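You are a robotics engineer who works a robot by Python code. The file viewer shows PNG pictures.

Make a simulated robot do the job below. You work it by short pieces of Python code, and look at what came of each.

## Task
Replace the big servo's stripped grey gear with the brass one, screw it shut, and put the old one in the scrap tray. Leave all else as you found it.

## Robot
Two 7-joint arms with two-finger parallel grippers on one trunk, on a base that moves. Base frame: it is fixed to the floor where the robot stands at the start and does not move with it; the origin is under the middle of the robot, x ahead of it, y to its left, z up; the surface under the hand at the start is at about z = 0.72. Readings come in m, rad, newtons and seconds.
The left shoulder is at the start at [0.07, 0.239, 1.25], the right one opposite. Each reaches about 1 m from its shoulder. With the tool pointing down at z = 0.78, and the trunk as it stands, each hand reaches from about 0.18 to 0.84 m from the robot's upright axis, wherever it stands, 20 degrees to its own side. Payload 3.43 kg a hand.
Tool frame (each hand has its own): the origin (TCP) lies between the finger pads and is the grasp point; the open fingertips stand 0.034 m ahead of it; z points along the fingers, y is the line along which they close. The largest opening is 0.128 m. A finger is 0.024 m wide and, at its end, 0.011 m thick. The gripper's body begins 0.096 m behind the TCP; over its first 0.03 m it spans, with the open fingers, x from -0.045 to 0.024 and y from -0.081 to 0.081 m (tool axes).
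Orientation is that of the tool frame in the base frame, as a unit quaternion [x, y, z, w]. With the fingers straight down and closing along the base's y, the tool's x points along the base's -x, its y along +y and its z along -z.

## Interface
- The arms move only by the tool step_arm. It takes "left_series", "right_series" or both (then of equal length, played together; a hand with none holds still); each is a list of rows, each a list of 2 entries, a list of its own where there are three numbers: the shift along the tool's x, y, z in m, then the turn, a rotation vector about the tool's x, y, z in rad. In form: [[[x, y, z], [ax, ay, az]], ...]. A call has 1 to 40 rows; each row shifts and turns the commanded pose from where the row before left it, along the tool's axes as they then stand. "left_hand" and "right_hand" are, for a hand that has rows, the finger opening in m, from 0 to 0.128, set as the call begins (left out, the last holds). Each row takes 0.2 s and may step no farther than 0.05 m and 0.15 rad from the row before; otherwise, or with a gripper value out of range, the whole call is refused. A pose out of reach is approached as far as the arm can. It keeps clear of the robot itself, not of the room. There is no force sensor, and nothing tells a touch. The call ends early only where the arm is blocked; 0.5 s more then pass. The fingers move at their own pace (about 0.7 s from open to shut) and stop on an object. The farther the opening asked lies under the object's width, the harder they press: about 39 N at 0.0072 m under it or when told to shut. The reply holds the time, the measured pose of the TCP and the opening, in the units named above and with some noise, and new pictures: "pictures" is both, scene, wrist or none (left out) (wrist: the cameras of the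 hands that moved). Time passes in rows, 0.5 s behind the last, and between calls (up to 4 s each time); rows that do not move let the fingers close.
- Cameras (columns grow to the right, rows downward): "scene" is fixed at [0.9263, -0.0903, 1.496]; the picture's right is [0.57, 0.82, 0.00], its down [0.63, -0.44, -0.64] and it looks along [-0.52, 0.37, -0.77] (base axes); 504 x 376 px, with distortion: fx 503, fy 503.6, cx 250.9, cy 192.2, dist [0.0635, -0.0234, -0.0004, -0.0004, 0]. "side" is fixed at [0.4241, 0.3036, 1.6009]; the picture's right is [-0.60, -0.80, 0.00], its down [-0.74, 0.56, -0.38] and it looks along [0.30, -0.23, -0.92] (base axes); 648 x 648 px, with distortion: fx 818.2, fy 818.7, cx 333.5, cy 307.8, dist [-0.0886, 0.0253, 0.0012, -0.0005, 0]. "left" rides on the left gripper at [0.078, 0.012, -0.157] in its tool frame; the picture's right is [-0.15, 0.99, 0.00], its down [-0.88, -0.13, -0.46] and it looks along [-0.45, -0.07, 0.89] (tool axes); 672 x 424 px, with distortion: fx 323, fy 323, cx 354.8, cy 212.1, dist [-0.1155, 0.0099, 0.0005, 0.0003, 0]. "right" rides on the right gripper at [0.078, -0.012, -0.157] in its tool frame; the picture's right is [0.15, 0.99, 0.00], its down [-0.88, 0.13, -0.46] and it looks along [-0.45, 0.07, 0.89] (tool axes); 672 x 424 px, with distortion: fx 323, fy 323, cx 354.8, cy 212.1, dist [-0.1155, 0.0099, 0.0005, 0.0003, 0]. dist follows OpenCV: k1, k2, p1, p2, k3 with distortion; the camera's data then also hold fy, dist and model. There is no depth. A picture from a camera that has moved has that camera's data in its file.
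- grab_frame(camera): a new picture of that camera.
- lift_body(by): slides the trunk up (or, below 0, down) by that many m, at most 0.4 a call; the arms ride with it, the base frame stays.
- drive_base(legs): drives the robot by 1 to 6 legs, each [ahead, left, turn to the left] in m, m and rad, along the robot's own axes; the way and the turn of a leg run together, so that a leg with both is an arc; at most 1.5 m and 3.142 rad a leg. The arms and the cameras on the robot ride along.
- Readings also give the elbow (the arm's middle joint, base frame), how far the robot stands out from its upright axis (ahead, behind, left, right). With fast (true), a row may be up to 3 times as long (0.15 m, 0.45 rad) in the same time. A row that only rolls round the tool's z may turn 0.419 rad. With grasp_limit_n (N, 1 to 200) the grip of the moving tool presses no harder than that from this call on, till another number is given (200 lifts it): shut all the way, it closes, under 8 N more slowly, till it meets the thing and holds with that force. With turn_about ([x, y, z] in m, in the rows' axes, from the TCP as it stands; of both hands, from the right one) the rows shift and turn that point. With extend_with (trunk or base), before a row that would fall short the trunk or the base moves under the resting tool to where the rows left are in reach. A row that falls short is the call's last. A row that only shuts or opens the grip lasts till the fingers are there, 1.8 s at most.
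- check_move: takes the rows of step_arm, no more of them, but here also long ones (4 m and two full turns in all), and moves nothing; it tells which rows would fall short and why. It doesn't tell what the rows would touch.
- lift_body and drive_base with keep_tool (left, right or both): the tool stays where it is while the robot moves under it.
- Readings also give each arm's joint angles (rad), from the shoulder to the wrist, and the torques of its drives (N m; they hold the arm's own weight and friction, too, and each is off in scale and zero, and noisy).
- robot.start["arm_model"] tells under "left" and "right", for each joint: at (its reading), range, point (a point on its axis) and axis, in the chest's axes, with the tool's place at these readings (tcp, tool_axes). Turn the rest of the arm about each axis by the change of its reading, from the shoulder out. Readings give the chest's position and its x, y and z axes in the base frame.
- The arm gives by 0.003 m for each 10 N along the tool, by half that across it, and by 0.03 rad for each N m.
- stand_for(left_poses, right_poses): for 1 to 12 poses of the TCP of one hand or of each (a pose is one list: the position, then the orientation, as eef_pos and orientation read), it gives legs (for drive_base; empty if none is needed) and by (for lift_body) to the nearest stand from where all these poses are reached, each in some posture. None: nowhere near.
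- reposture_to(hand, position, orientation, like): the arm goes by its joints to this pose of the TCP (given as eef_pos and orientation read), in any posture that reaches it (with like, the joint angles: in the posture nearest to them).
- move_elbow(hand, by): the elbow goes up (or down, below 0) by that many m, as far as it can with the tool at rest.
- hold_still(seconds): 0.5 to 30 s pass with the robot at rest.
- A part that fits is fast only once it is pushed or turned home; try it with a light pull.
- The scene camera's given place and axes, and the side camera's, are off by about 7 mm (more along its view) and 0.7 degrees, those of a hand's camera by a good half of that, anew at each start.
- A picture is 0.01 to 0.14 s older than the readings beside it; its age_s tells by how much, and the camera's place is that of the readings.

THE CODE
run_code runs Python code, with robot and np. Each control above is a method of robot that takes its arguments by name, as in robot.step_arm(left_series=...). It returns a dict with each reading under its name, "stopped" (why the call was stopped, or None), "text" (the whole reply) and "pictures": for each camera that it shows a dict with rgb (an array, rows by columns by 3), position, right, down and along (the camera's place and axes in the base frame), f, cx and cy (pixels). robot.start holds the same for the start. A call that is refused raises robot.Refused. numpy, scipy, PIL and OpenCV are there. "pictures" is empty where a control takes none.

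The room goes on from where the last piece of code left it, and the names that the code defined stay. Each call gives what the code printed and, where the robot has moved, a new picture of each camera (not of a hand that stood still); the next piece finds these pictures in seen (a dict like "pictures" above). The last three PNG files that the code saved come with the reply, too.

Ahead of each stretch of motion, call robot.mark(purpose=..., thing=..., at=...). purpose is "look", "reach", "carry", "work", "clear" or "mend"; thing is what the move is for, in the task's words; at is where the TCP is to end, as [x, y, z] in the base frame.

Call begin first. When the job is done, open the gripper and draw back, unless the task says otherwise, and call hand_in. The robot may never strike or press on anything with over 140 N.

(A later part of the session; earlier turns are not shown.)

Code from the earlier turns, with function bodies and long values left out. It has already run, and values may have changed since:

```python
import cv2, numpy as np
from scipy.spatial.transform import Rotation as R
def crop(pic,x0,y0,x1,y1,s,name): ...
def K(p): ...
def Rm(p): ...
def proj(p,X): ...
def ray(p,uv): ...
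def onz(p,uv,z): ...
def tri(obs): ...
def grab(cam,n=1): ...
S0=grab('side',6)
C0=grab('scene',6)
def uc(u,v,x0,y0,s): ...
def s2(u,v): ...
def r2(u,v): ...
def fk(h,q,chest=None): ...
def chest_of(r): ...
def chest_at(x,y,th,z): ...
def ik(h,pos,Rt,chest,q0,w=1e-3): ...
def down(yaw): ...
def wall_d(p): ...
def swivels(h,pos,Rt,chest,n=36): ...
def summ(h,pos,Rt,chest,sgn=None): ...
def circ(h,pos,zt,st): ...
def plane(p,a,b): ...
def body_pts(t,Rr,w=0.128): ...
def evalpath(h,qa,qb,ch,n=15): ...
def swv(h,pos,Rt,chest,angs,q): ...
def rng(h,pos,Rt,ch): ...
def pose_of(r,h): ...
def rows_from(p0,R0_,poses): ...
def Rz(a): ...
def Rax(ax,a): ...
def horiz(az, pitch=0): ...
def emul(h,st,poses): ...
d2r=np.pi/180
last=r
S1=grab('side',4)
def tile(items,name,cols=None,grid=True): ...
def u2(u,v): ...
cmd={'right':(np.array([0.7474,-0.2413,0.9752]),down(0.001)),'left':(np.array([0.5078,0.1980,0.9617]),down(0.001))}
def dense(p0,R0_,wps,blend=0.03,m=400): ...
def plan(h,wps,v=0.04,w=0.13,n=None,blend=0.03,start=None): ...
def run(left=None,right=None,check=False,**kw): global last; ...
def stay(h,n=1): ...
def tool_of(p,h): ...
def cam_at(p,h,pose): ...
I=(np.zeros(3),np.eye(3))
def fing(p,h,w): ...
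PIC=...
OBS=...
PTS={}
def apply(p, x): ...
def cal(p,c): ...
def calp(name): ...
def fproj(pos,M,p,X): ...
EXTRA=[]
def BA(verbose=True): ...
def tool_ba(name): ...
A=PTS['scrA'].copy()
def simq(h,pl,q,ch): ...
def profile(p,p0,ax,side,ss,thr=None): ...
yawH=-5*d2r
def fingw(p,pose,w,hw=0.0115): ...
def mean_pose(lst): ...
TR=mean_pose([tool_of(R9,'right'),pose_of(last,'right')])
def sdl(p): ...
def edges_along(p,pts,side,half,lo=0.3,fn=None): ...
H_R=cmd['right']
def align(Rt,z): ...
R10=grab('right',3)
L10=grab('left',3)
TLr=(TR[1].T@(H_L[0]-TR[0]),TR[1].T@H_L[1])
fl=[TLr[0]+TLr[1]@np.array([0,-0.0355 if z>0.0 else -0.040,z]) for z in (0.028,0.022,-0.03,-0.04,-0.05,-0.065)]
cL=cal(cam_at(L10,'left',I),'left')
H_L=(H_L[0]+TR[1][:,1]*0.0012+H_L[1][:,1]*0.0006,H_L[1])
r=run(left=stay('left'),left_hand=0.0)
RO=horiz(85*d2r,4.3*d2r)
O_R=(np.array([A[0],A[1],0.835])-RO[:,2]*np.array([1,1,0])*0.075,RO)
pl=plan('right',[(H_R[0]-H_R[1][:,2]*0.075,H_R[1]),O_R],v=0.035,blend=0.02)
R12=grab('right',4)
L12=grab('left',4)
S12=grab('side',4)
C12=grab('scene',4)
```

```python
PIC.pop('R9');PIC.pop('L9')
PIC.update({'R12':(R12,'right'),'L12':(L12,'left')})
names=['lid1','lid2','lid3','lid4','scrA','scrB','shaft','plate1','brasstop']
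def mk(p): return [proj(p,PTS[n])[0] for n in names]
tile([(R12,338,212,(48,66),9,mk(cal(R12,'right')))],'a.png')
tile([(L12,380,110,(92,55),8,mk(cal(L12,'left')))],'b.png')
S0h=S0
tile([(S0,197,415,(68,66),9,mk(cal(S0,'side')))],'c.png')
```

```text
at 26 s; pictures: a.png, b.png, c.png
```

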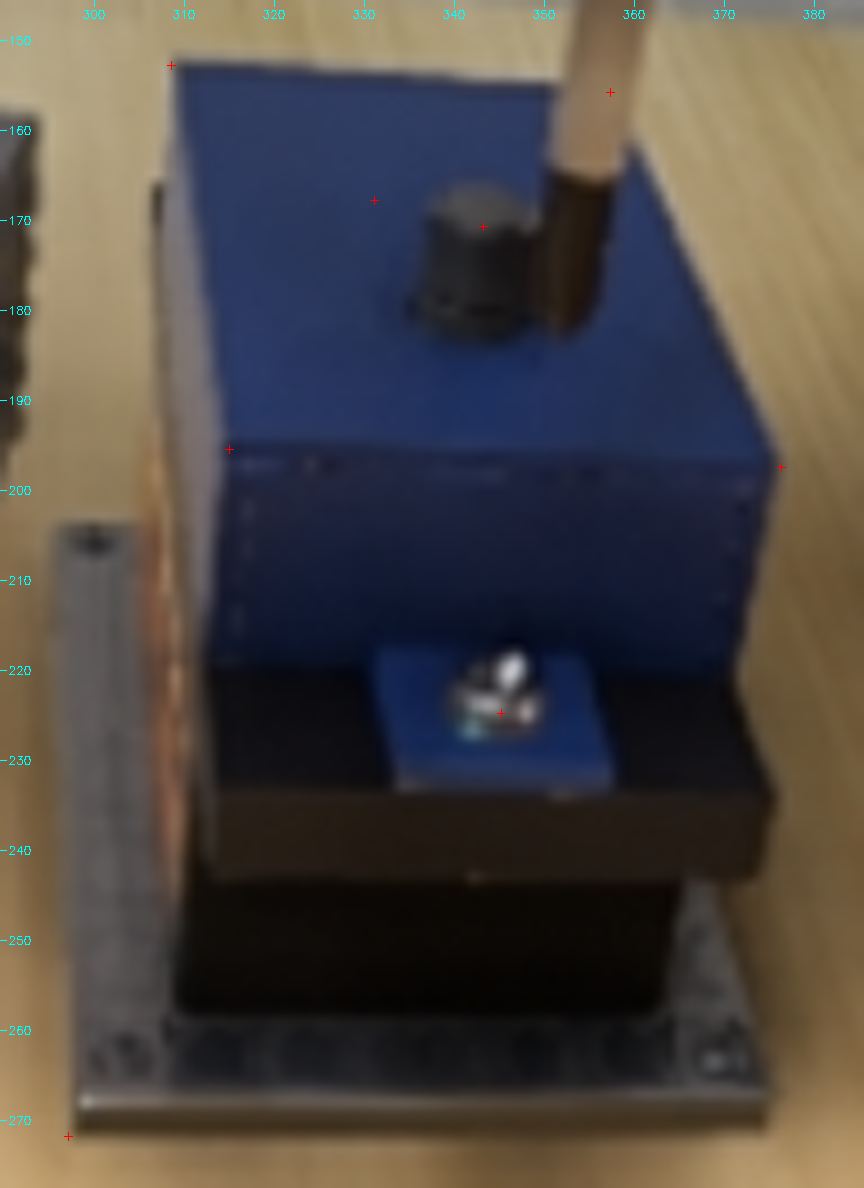

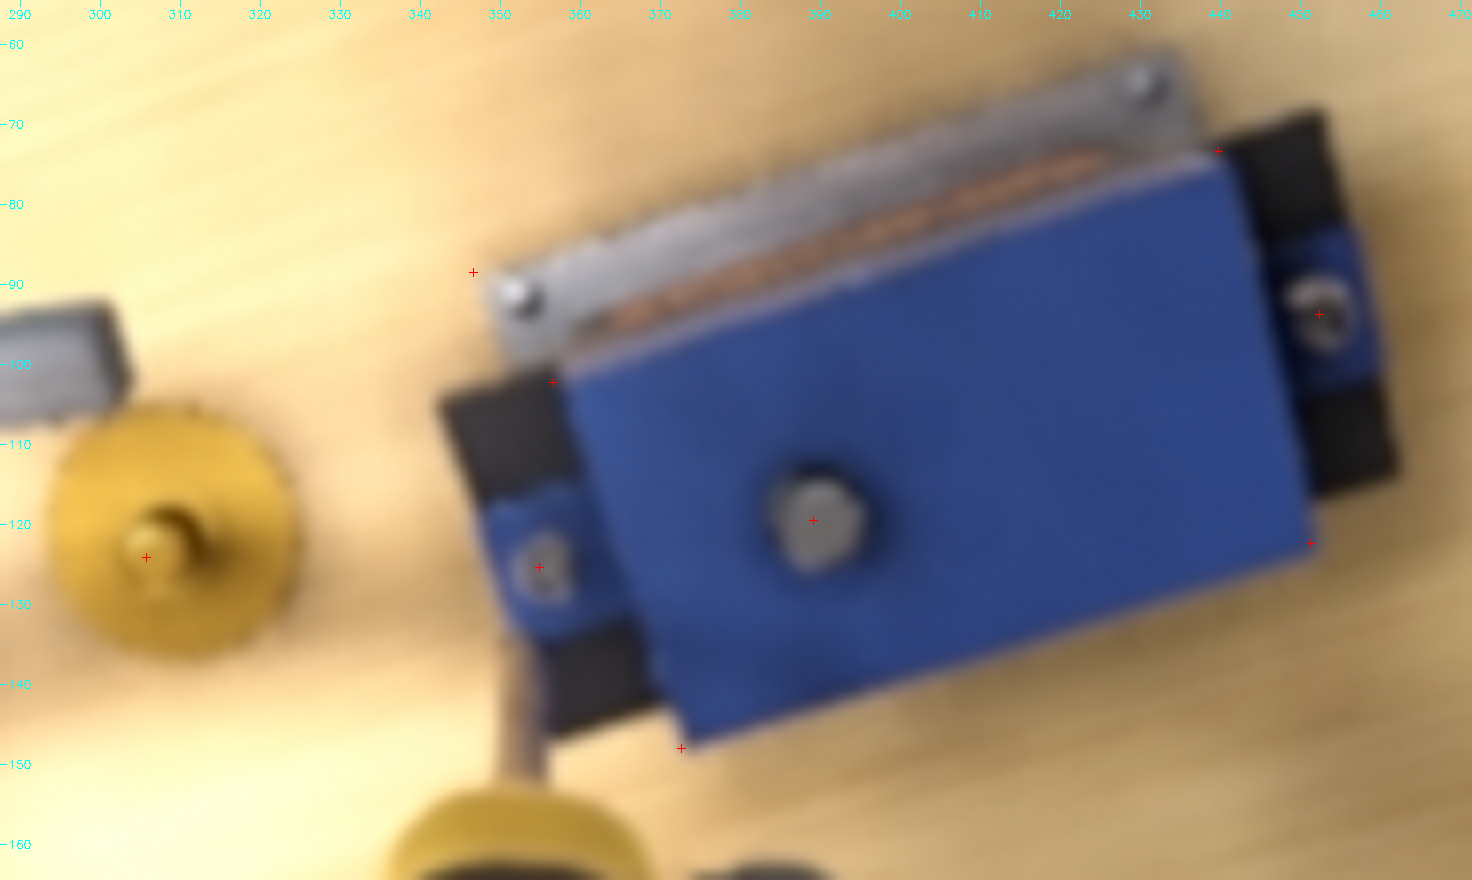

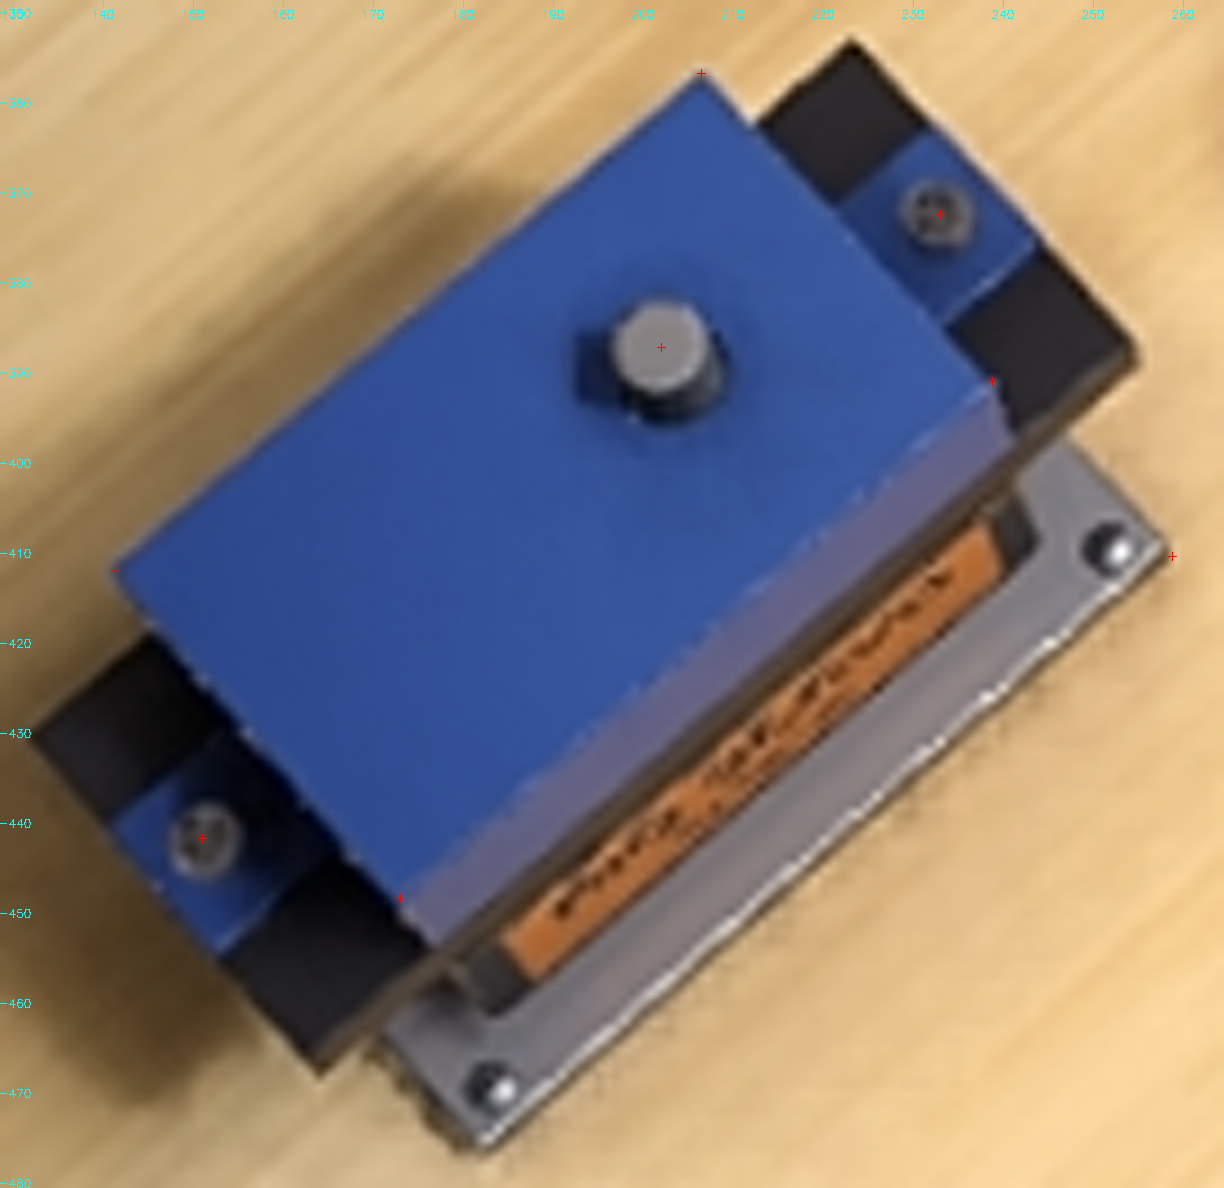

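```python
def add(name,x0,y0,s,d,sig=0.4):
    for k,v in d.items():
        OBS[:]=[o for o in OBS if not(o[0]==name and o[1]==k)]
        OBS.append((name,k,uc(v[0],v[1],x0,y0,s),v[2] if len(v)>2 else sig))
add('R12',290,146,9,dict(lid4=(175,62),lid1=(224,440),lid2=(778,457),shaft=(477,207),scrA=(497,695,0.6),fl1=(214,789,0.6),fl2=(777,795),ps1=(120,1057),ps4=(92,542)))
add('L12',288,55,8,dict(lid1=(566,383),lid2=(691,756),lid3=(1322,552),lid4=(1228,162),shaft=(819,526),scrA=(547,570),scrB=(1320,313),brasstop=(155,552),fl1=(436,398),fl4=(1322,104),fl3=(1403,478),ps1=(521,298),ps4=(1148,88)),0.5)
add('S0',129,349,9,dict(fl1=(1138,343),fl2=(852,37),fl3=(30,738),fl4=(318,1066,0.6),ps1=(1109,549),ps4=(491,1088),scrA=(937,215,0.25),scrB=(205,841,0.25),lid2=(702,72),lid3=(113,570),lid1=(990,383),lid4=(403,903),shaft=(660,346,0.25)),0.35)
EXTRA[:]=[lambda X,c:np.array([X['scrA'][2]-X['scrB'][2]]+[X['lid1'][2]-X[k][2] for k in('lid2','lid3','lid4')]+[X['fl1'][2]-X[k][2] for k in('fl2','fl3','fl4')]+[X['mat1'][2]-X[k][2] for k in('mat2','mat3')])/0.0002]
BA()
pR=calp('R12'); pS=cal(S12,'side'); pC=cal(C12,'scene'); pL=calp('L12')
TL=tool_ba('L12'); print('L',TL[0],R.from_matrix(TL[1]@cmd['left'][1].T).as_rotvec(),cmd['left'][0])
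ax=[TL[0]+TL[1][:,2]*z for z in (0.075,0.085,0.095,0.105,0.115,0.125,0.135,0.145)]
print(np.round(edges_along(pR,ax,TR[1][:,1],0.006,lo=0.15),2))
tile([(S12,225,350,(22,30),12,[proj(pS,[TL[0],TL[0]+TL[1][:,2]*0.166])]),(C12,338,280,(22,30),12,[proj(pC,[TL[0],TL[0]+TL[1][:,2]*0.166])]),(R12,355,165,(22,30),12,[proj(pR,[TL[0]+TL[1][:,2]*0.12,TL[0]+TL[1][:,2]*0.166])])],'a.png')
```

```text
side [-1.4  0.6 -0.2 -2.3  5.  -0.8]
scene [-1.2 -2.1 -6.6  3.   2.1 -0.5]
left [ 1.6  0.7  2.4 -0.   0.4 -1.7]
right [ 0.7 -0.5  6.  -4.  -1.7 -1.7]
finger [0.001  0.0116 0.0338]
rms 0.5285024795818066 bad []
finger res [ 0.  -0.2  0.  -0.1 -0.8 -0.  -0.   0.   0.9  0.3 -0.3  0.1 -0.3  0.5  0.5 -0.8 -0.4 -0.2  0.1  0.1  0.5 -0.2 -0.1  0.4]
brasstop [0.6869 0.1671 0.7417]
card [0.8223 0.0401 0.7269]
fl1 [0.6706 0.217  0.7703]
fl2 [0.7222 0.2223 0.7703]
fl3 [0.7092 0.3465 0.7703]
fl4 [0.6577 0.3408 0.7703]
lid1 [0.6694 0.2357 0.7952]
lid2 [0.7203 0.2412 0.7952]
lid3 [0.7112 0.3276 0.7952]
lid4 [0.6602 0.3222 0.7952]
mat1 [ 0.8299 -0.1419  0.7219]
mat2 [ 0.6173 -0.1636  0.722 ]
mat3 [ 0.6407 -0.3964  0.7219]
plate1 [0.6598 0.2242 0.7232]
ps1 [0.6642 0.23   0.7268]
ps4 [0.6546 0.3272 0.7269]
scrA [0.696  0.2271 0.7756]
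scrB [0.6848 0.3366 0.7756]
shaft [0.6917 0.2638 0.8069]
tcorner [0.5355 0.5328 0.7213]
tip [ 0.712  -0.105   0.7265]
L [0.6986 0.2274 0.98  ] [-0.0003  0.0052  0.0038] [0.6991 0.228  0.981 ]
[[-3.48  2.28  5.76 -0.6 ]
 [-3.6   2.34  5.94 -0.63]
 [-3.72  2.19  5.91 -0.77]
 [-3.51  2.52  6.03 -0.5 ]
 [-3.33  2.22  5.55 -0.56]
 [-3.6   2.13  5.73 -0.74]
 [-3.45  2.28  5.73 -0.58]
 [-4.14  2.37  6.51 -0.88]]
at 26 s; pictures: a.png
```

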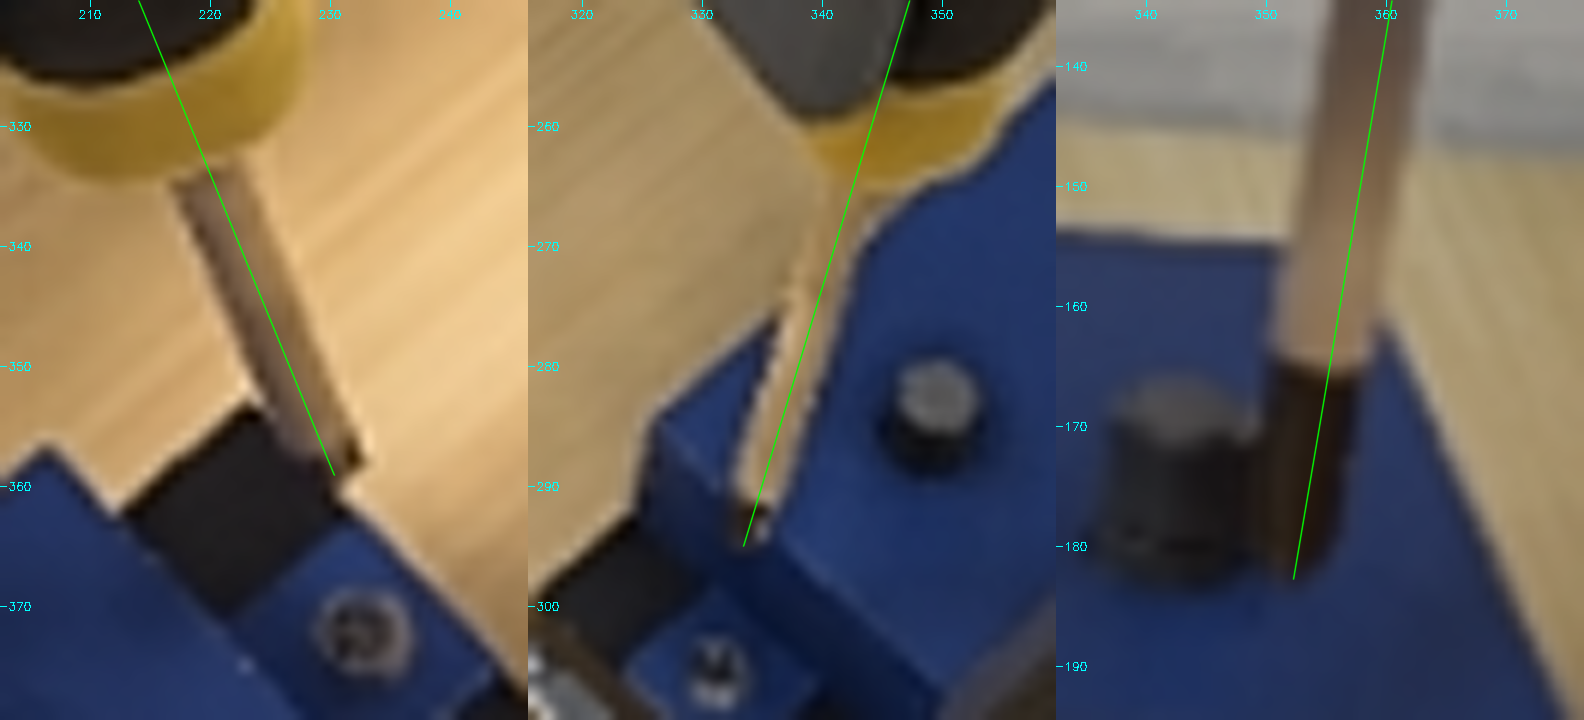

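```python
A=PTS['scrA'].copy(); B=PTS['scrB'].copy(); LT=0.166
dL=TL[0]+TL[1][:,2]*LT+np.array([-0.0005,0.0002,0])-(cmd['left'][0]+cmd['left'][1][:,2]*LT); print('tip offset from commanded',dL)
def tip_pose(tip,yaw): return (np.array(tip)+[0,0,LT],down(yaw))
Y0=-97*d2r
goal=tip_pose(A+[0,0,0.004]-dL,Y0)
pl=plan('left',[goal],v=0.02,w=0.14); print(len(pl),run(left=pl,check=True))
robot.mark(purpose='carry',thing='screwdriver to the near screw',at=goal[0].tolist())
run(left=pl); print([l for l in last['text'].split('\n') if 'allow' in l])
def look(scr,name='a.png',n=3,s=14):
    global Rn,Sn,Ln,Cn
    Rn=grab('right',n);Sn=grab('side',n);Ln=grab('left',n);Cn=grab('scene',n)
    pS=cal(S0,'side');pC=cal(C0,'scene'); it=[]
    for im,p in ((Rn,pRo),(Sn,pS),(Cn,pC),(Ln,cal(Ln,'left'))):
        c=proj(p,scr+[0,0,0.008])[0]; it.append((im,c[0],c[1],(16,24),s,[proj(p,[scr,scr+[0,0,0.05]])]))
    tile(it,name)
pRo=calp('R12')
look(A)
```

```text
tip offset from commanded [-0.0019 -0.0004 -0.001 ]
14 every row is in reach
t=28.8 left n=14 cmd [0.6978 0.2276 0.9466] err mm [-1.4  0.5  0.1] mrad [1. 1. 2.] w 0.0292 q [ 2.1  -0.14  2.57  1.84 -2.08 -0.65 -2.86] tq [25.03, -1.45, -5.05, -3.66, 0.28, -0.15, 0.03] elbow [0.5773, 0.0382, 1.4444] trunk 1.2496
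["left joints allow a turn about the tool's z of: [0.175, -5.934]"]
at 29 s; pictures: scene, left, side, a.png
```

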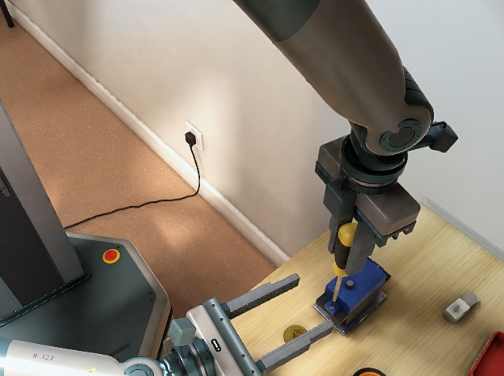

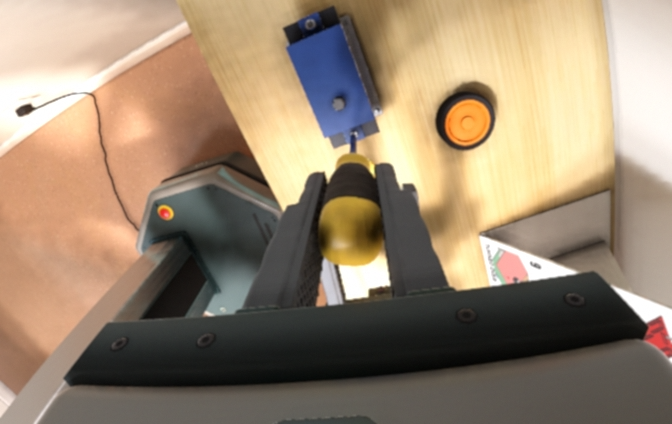

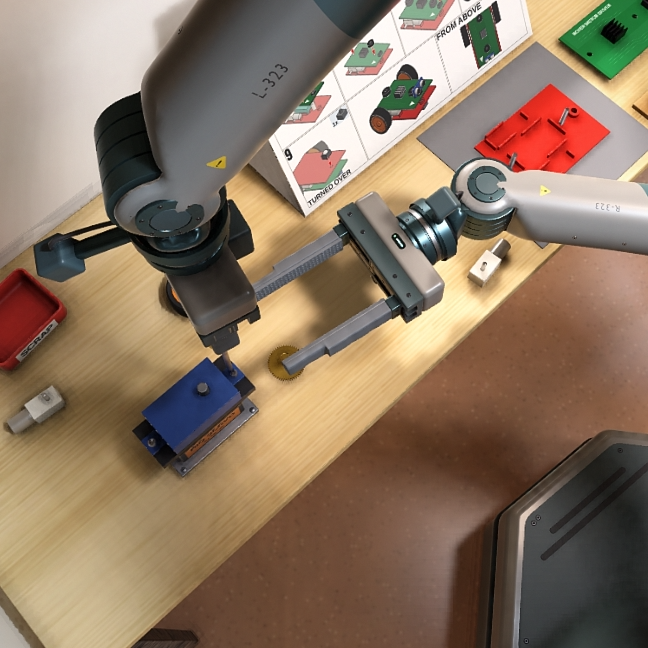

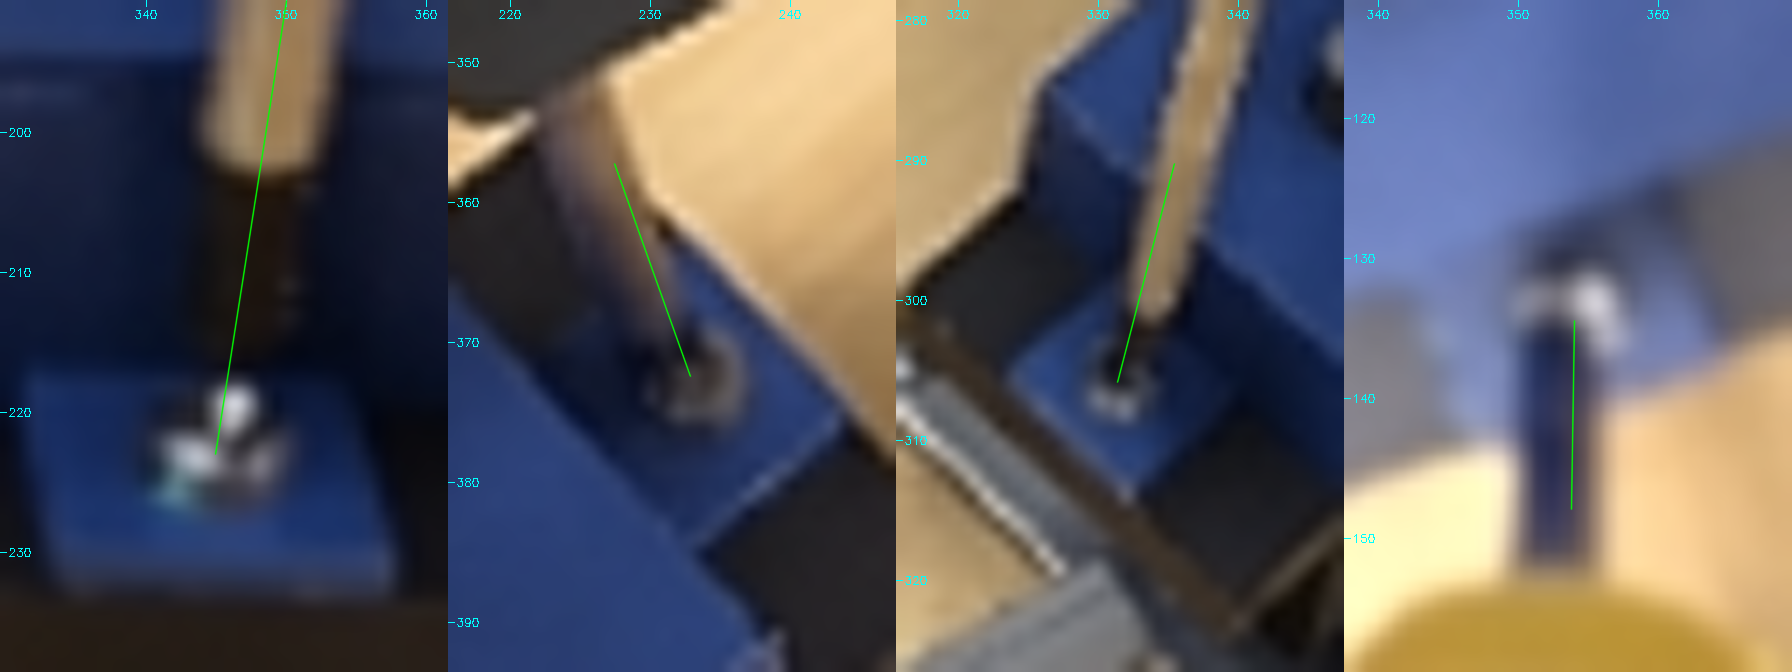

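```python
def tipz(im,scr,p=None):
    """height of the tip from the dark end's upper border, seen by the right camera"""
    p=p or pRo; zz=np.arange(-0.002,0.035,0.0001); X=scr+np.outer(zz,[0,0,1]); uv=proj(p,X).astype(np.float32)
    v=cv2.remap(im['rgb'].astype(np.float32),uv[:,0][None],uv[:,1][None],cv2.INTER_CUBIC)[0]; f=cv2.GaussianBlur(v[None,:,0],(0,0),3)[0]
    g=np.gradient(f); g[:70]=0; return scr[2]+zz[np.argmax(g)]-0.0125
def shaftx(im,scr,p=None,zs=(0.022,0.027,0.032,0.037,0.042,0.06,0.07,0.08)):
    p=p or pRo; sd=np.cross(scr-p['position'],[0,0,1]); sd/=np.linalg.norm(sd); q=dict(p); q['rgb']=im['rgb']
    e=edges_along(q,[scr+[0,0,z] for z in zs],sd,0.0065,lo=0.1); return np.round(np.where(abs(e[:,2]-5.9)<1.0,e[:,3],np.nan),2),np.round(sd,2)
print(tipz(Rn,A),shaftx(Rn,A),shaftx(Cn,A,cal(C0,'scene'),(0.02,0.025,0.03,0.035,0.04,0.045)),shaftx(Sn,A,cal(S0,'side'),(0.02,0.025,0.03,0.035,0.04,0.045)))
dL=dL+np.array([0.0001,0.0013,0])
robot.mark(purpose='work',thing='near screw',at=tip_pose(A-[0,0,0.003]-dL,Y0)[0].tolist())
run(left=[tip_pose(A+[0,0,z]-dL,Y0) for z in (0.0035,0.002,0.0,-0.0018,-0.003)])
look(A)
print(tipz(Rn,A),shaftx(Rn,A),shaftx(Cn,A,cal(C0,'scene'),(0.02,0.025,0.03,0.035,0.04,0.045)),shaftx(Sn,A,cal(S0,'side'),(0.02,0.025,0.03,0.035,0.04,0.045)))
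```

```text
0.7824269188423617 (array([-0.39, -0.23, -0.13, -0.05, -0.13, -0.59, -0.37, -0.03]), array([ 0.99, -0.13,  0.  ])) (array([ nan, 1.07, 1.19, 0.94, 0.78, 1.51]), array([ 0.81,  0.59, -0.  ])) (array([ 2.  ,  0.94,   nan,   nan,   nan, -1.64]), array([-0.28, -0.96,  0.  ]))
t=29.9 left n=5 cmd [0.6977 0.2263 0.9396] err mm [-2.6 -0.4  3.9] mrad [ 6. -0.  1.] w 0.0292 q [ 2.1  -0.14  2.57  1.85 -2.07 -0.64 -2.86] tq [23.53, -0.34, -3.54, -3.01, 0.19, -0.13, -0.04] elbow [0.5816, 0.0344, 1.4414] trunk 1.2501
0.7773269188423617 (array([ 0.39, -0.21, -0.08,  0.08,  0.23, -0.  ,  0.29,  0.18]), array([ 0.99, -0.13,  0.  ])) (array([-0.08,  0.21,  0.15,  0.67,  0.32,  0.03]), array([ 0.81,  0.59, -0.  ])) (array([1.98, 1.5 ,  nan,  nan,  nan,  nan]), array([-0.28, -0.96,  0.  ]))
at 30 s; pictures: scene, left, side, a.png
```

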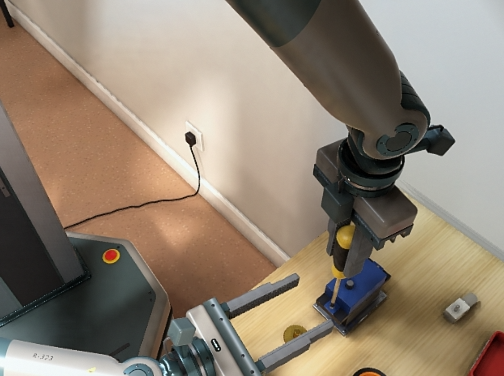

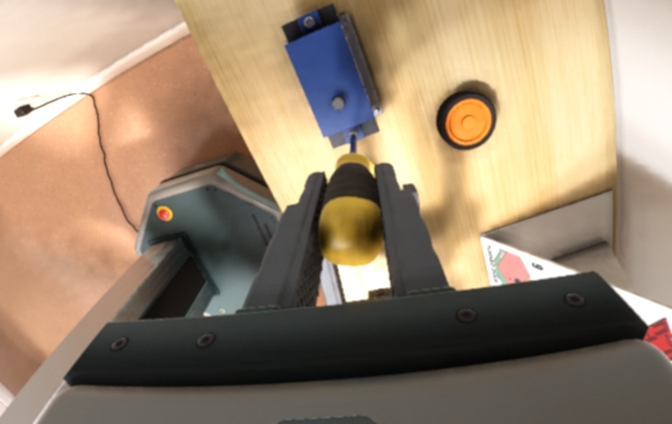

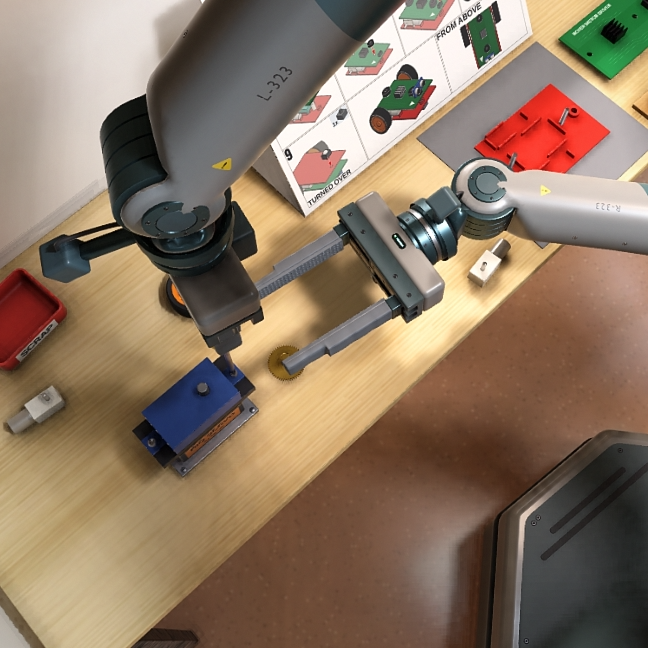

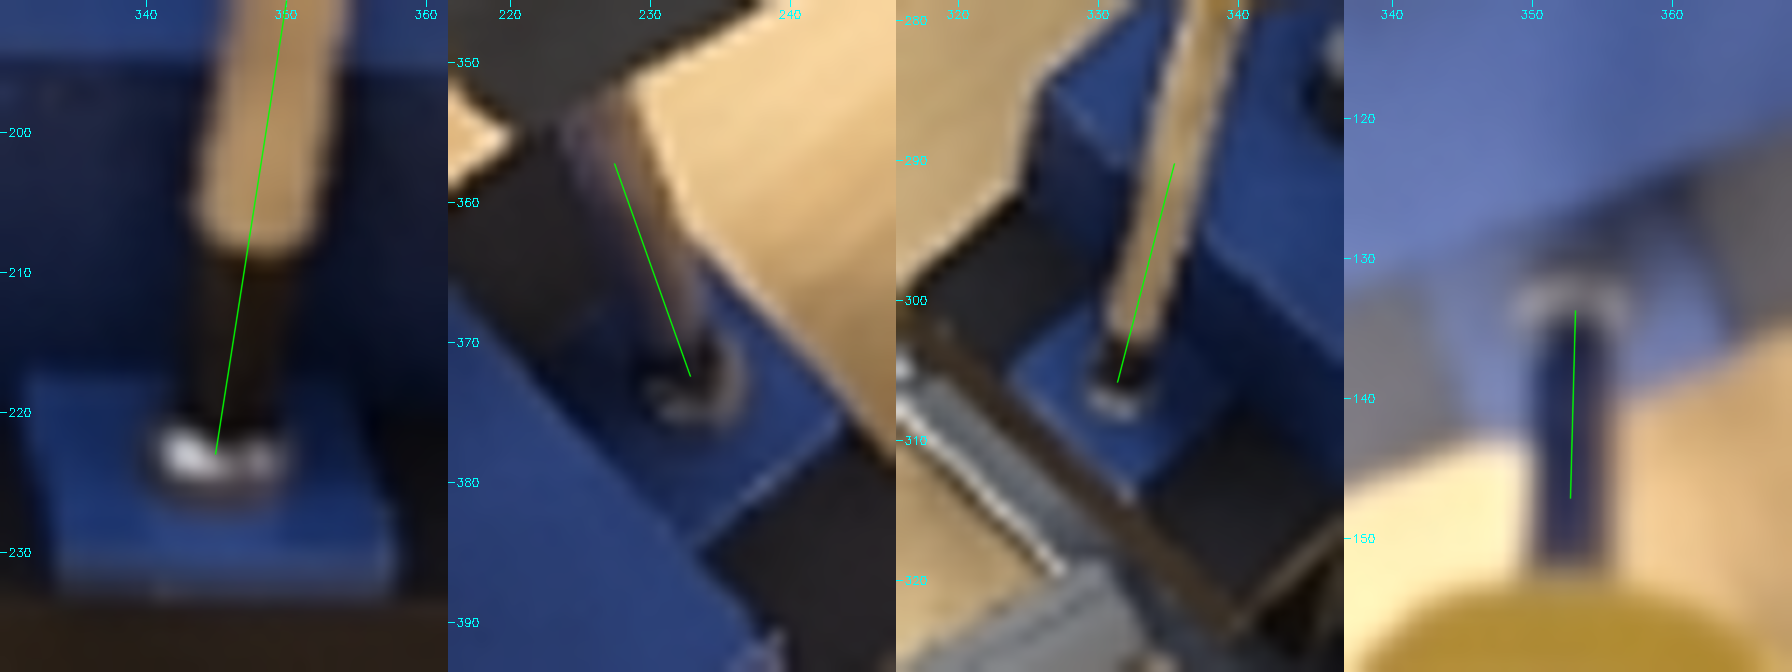

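```python
def turn(scr,y0,y1,z0,z1,w=0.3,ease=True):
    n=int(np.ceil(abs(y1-y0)/w))+(1 if ease else 0); wt=np.ones(n)
    if ease and n>2: wt[0]=0.5; wt[-1]=0.5
    s=np.cumsum(wt)/wt.sum()
    return [tip_pose(scr+[0,0,z0+(z1-z0)*x]-dL,y0+(y1-y0)*x) for x in s]
def meas(scr):
    print('tipz',round(tipz(Rn,scr),4),'R',np.nanmedian(shaftx(Rn,scr)[0]),'C',np.nanmedian(shaftx(Cn,scr,cal(C0,'scene'),(0.02,0.025,0.03,0.035,0.04,0.045))[0]))
R13=Rn;S13=Sn
run(left=[tip_pose(A+[0,0,-0.004]-dL,Y0)]+turn(A,Y0,Y0+100*d2r,-0.004,-0.004,w=0.14))
look(A); meas(A)
```

```text
t=33.5 left n=15 cmd [0.6977 0.2263 0.9386] err mm [-0.5  0.4  3.3] mrad [ 4.  0. -0.] w 0.0292 q [ 1.96 -0.3   2.33  1.84 -1.83 -0.88 -1.25] tq [22.51, -0.23, -5.12, -2.37, 0.24, -0.71, 0.02] elbow [0.5911, -0.0234, 1.3839] trunk 1.2502
tipz 0.7763 R -0.10500000000000001 C 0.010000000000000002
at 34 s; pictures: scene, left, side, a.png
```

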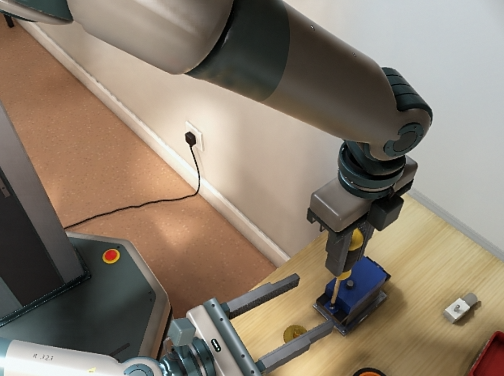

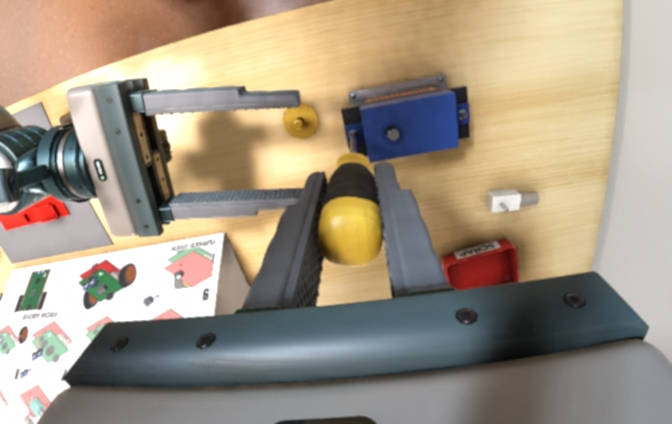

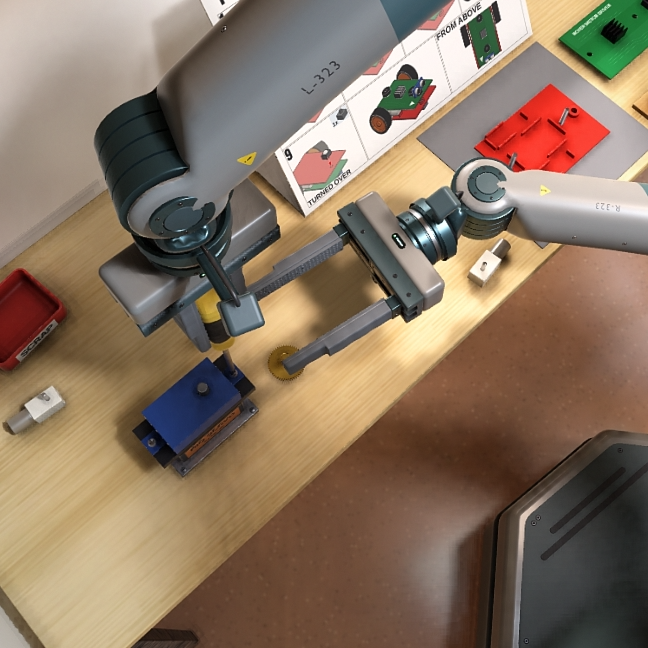

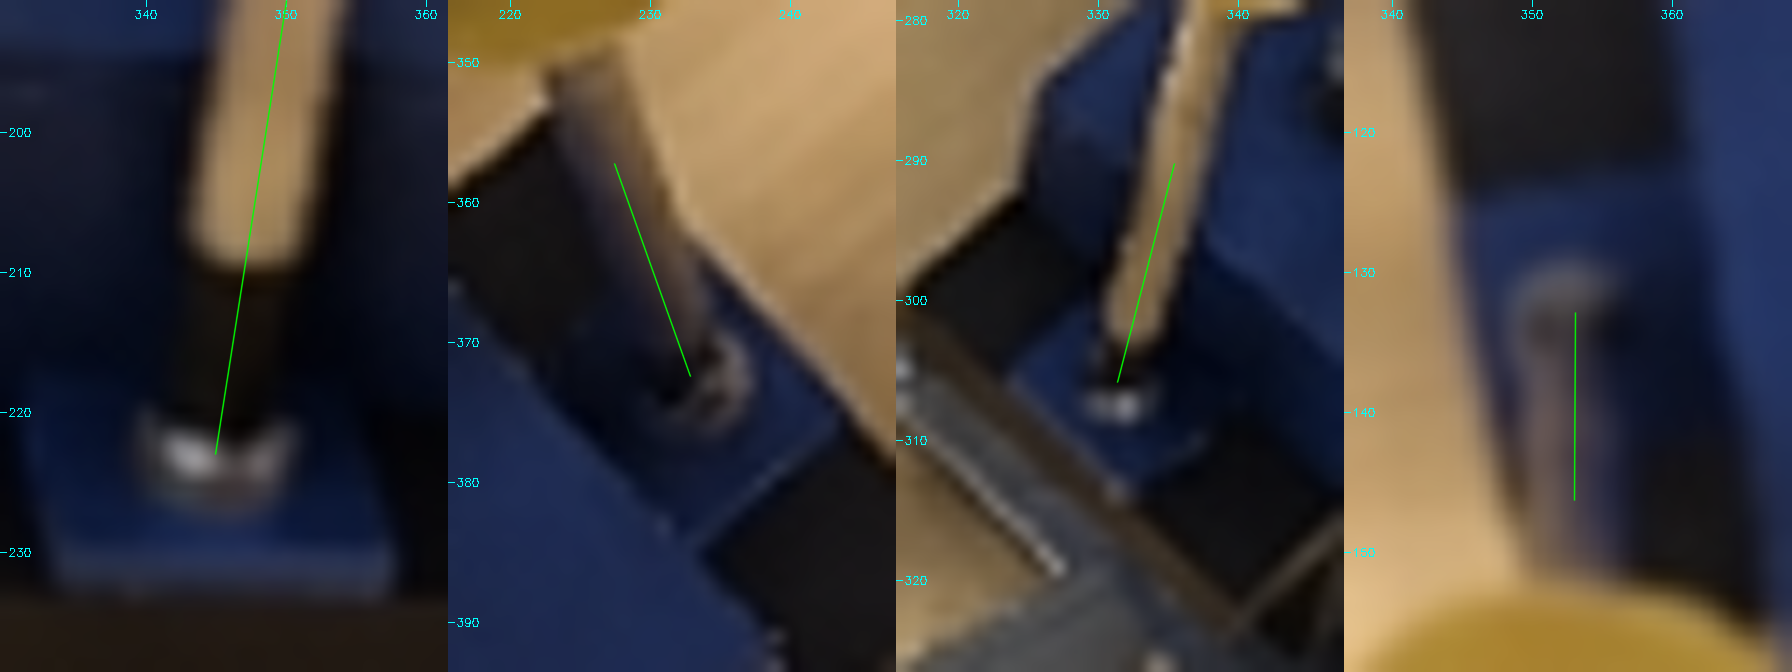

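```python
R14=Rn;S14=Sn
Y1=Y0+330*d2r
pl=turn(A,Y0+100*d2r,Y1,-0.004,-0.004,w=0.3); print(run(left=pl,check=True))
run(left=pl); print([l for l in last['text'].split('\n') if 'allow' in l])
look(A); meas(A)
tile([(x,345,220,(18,18),14) for x in (R12,R13,R14,Rn)],'b.png')
```

```text
every row is in reach
t=37.1 left n=15 cmd [0.6977 0.2263 0.9386] err mm [-0.4  0.   3.8] mrad [ 4.  4. -5.] w 0.0292 q [ 1.78 -0.42  2.07  1.84 -1.67 -1.12  2.71] tq [21.79, -0.45, -5.99, -2.06, 0.57, -0.41, 0.07] elbow [0.5965, -0.0664, 1.3202] trunk 1.251
["left joints allow a turn about the tool's z of: [5.934, -0.175]"]
tipz 0.7767 R 0.33999999999999997 C 0.31
at 37 s; pictures: scene, left, side, a.png
```

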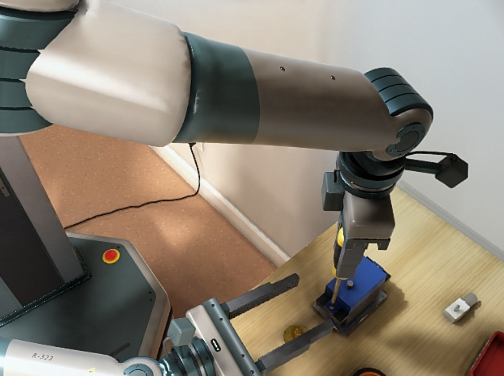

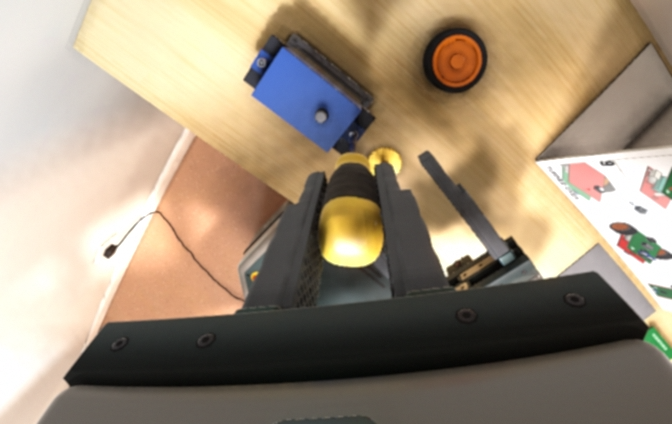

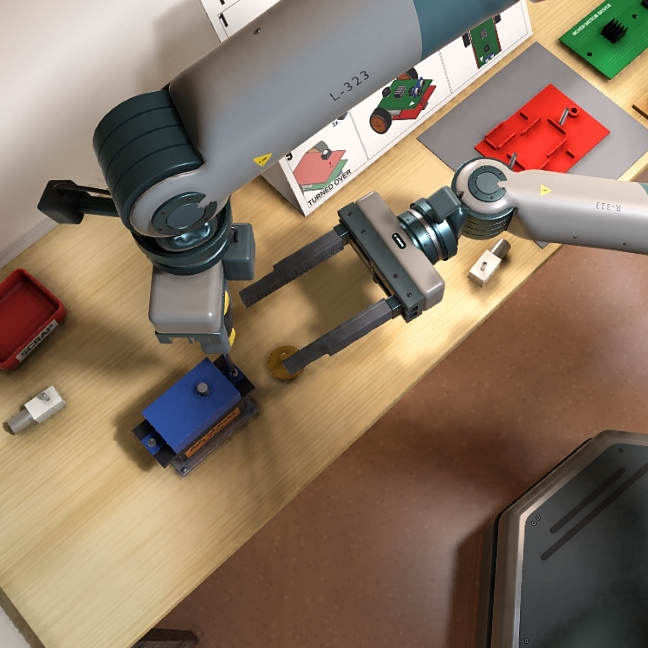

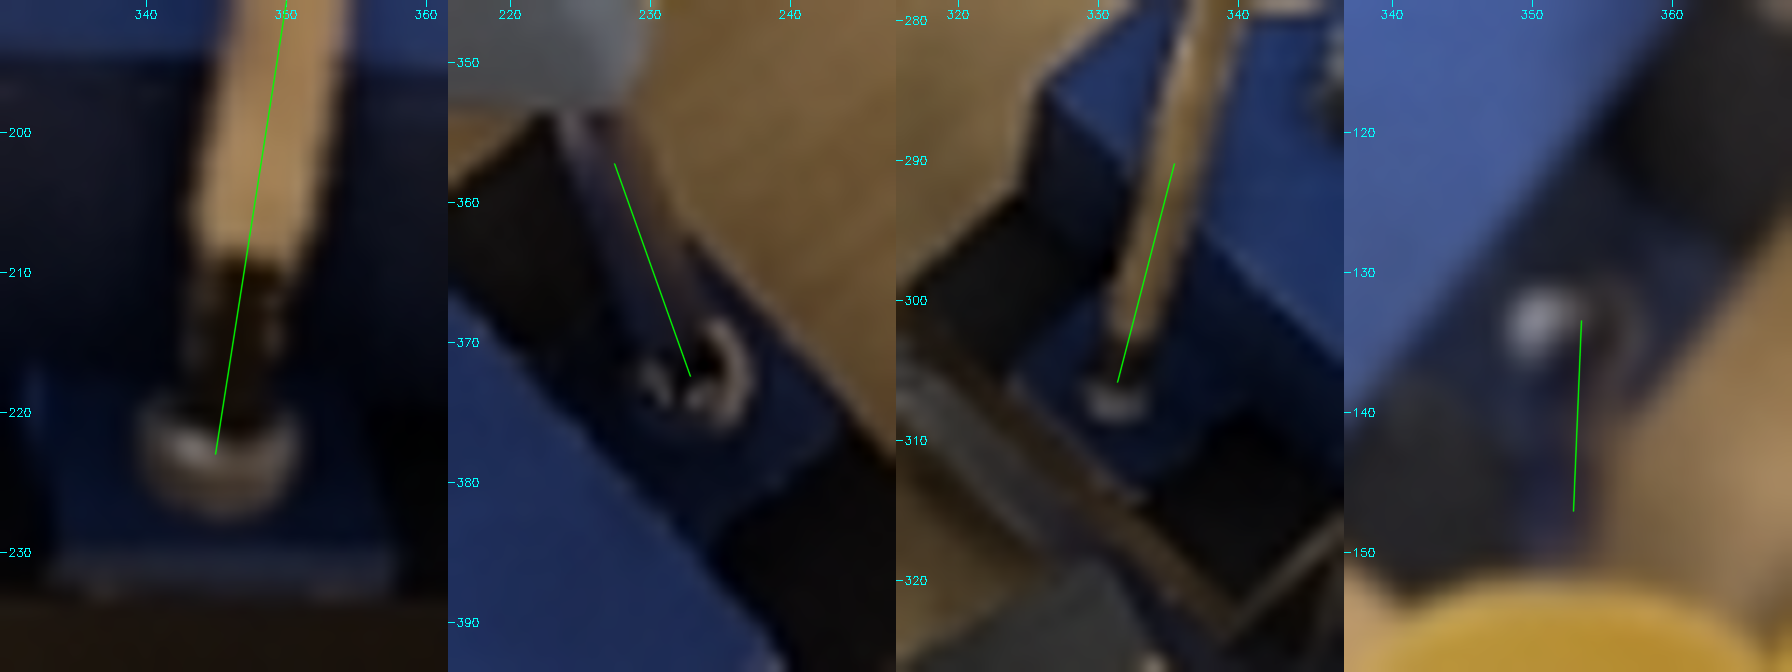

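```python
R15=grab('right',8);S15=grab('side',8)
def gam(p,g=0.6):
    q=dict(p); q['rgb']=(255*(p['rgb']/255.)**g).astype(np.uint8); return q
tile([(gam(x),345,220,(18,18),12) for x in (R12,R13,R14,R15)]+[(gam(x),233,371,(9,9),24) for x in (S12,S13,S14,S15)],'cmp1.png',4)
tile([(x,286,362,(30,30),7) for x in (S0,S12,S14,S15)]+[(x,36,410,(35,30),6) for x in (S0,S1,S12,S15)],'cmp2.png',4)
```

```text
at 37 s; pictures: cmp1.png, cmp2.png
```

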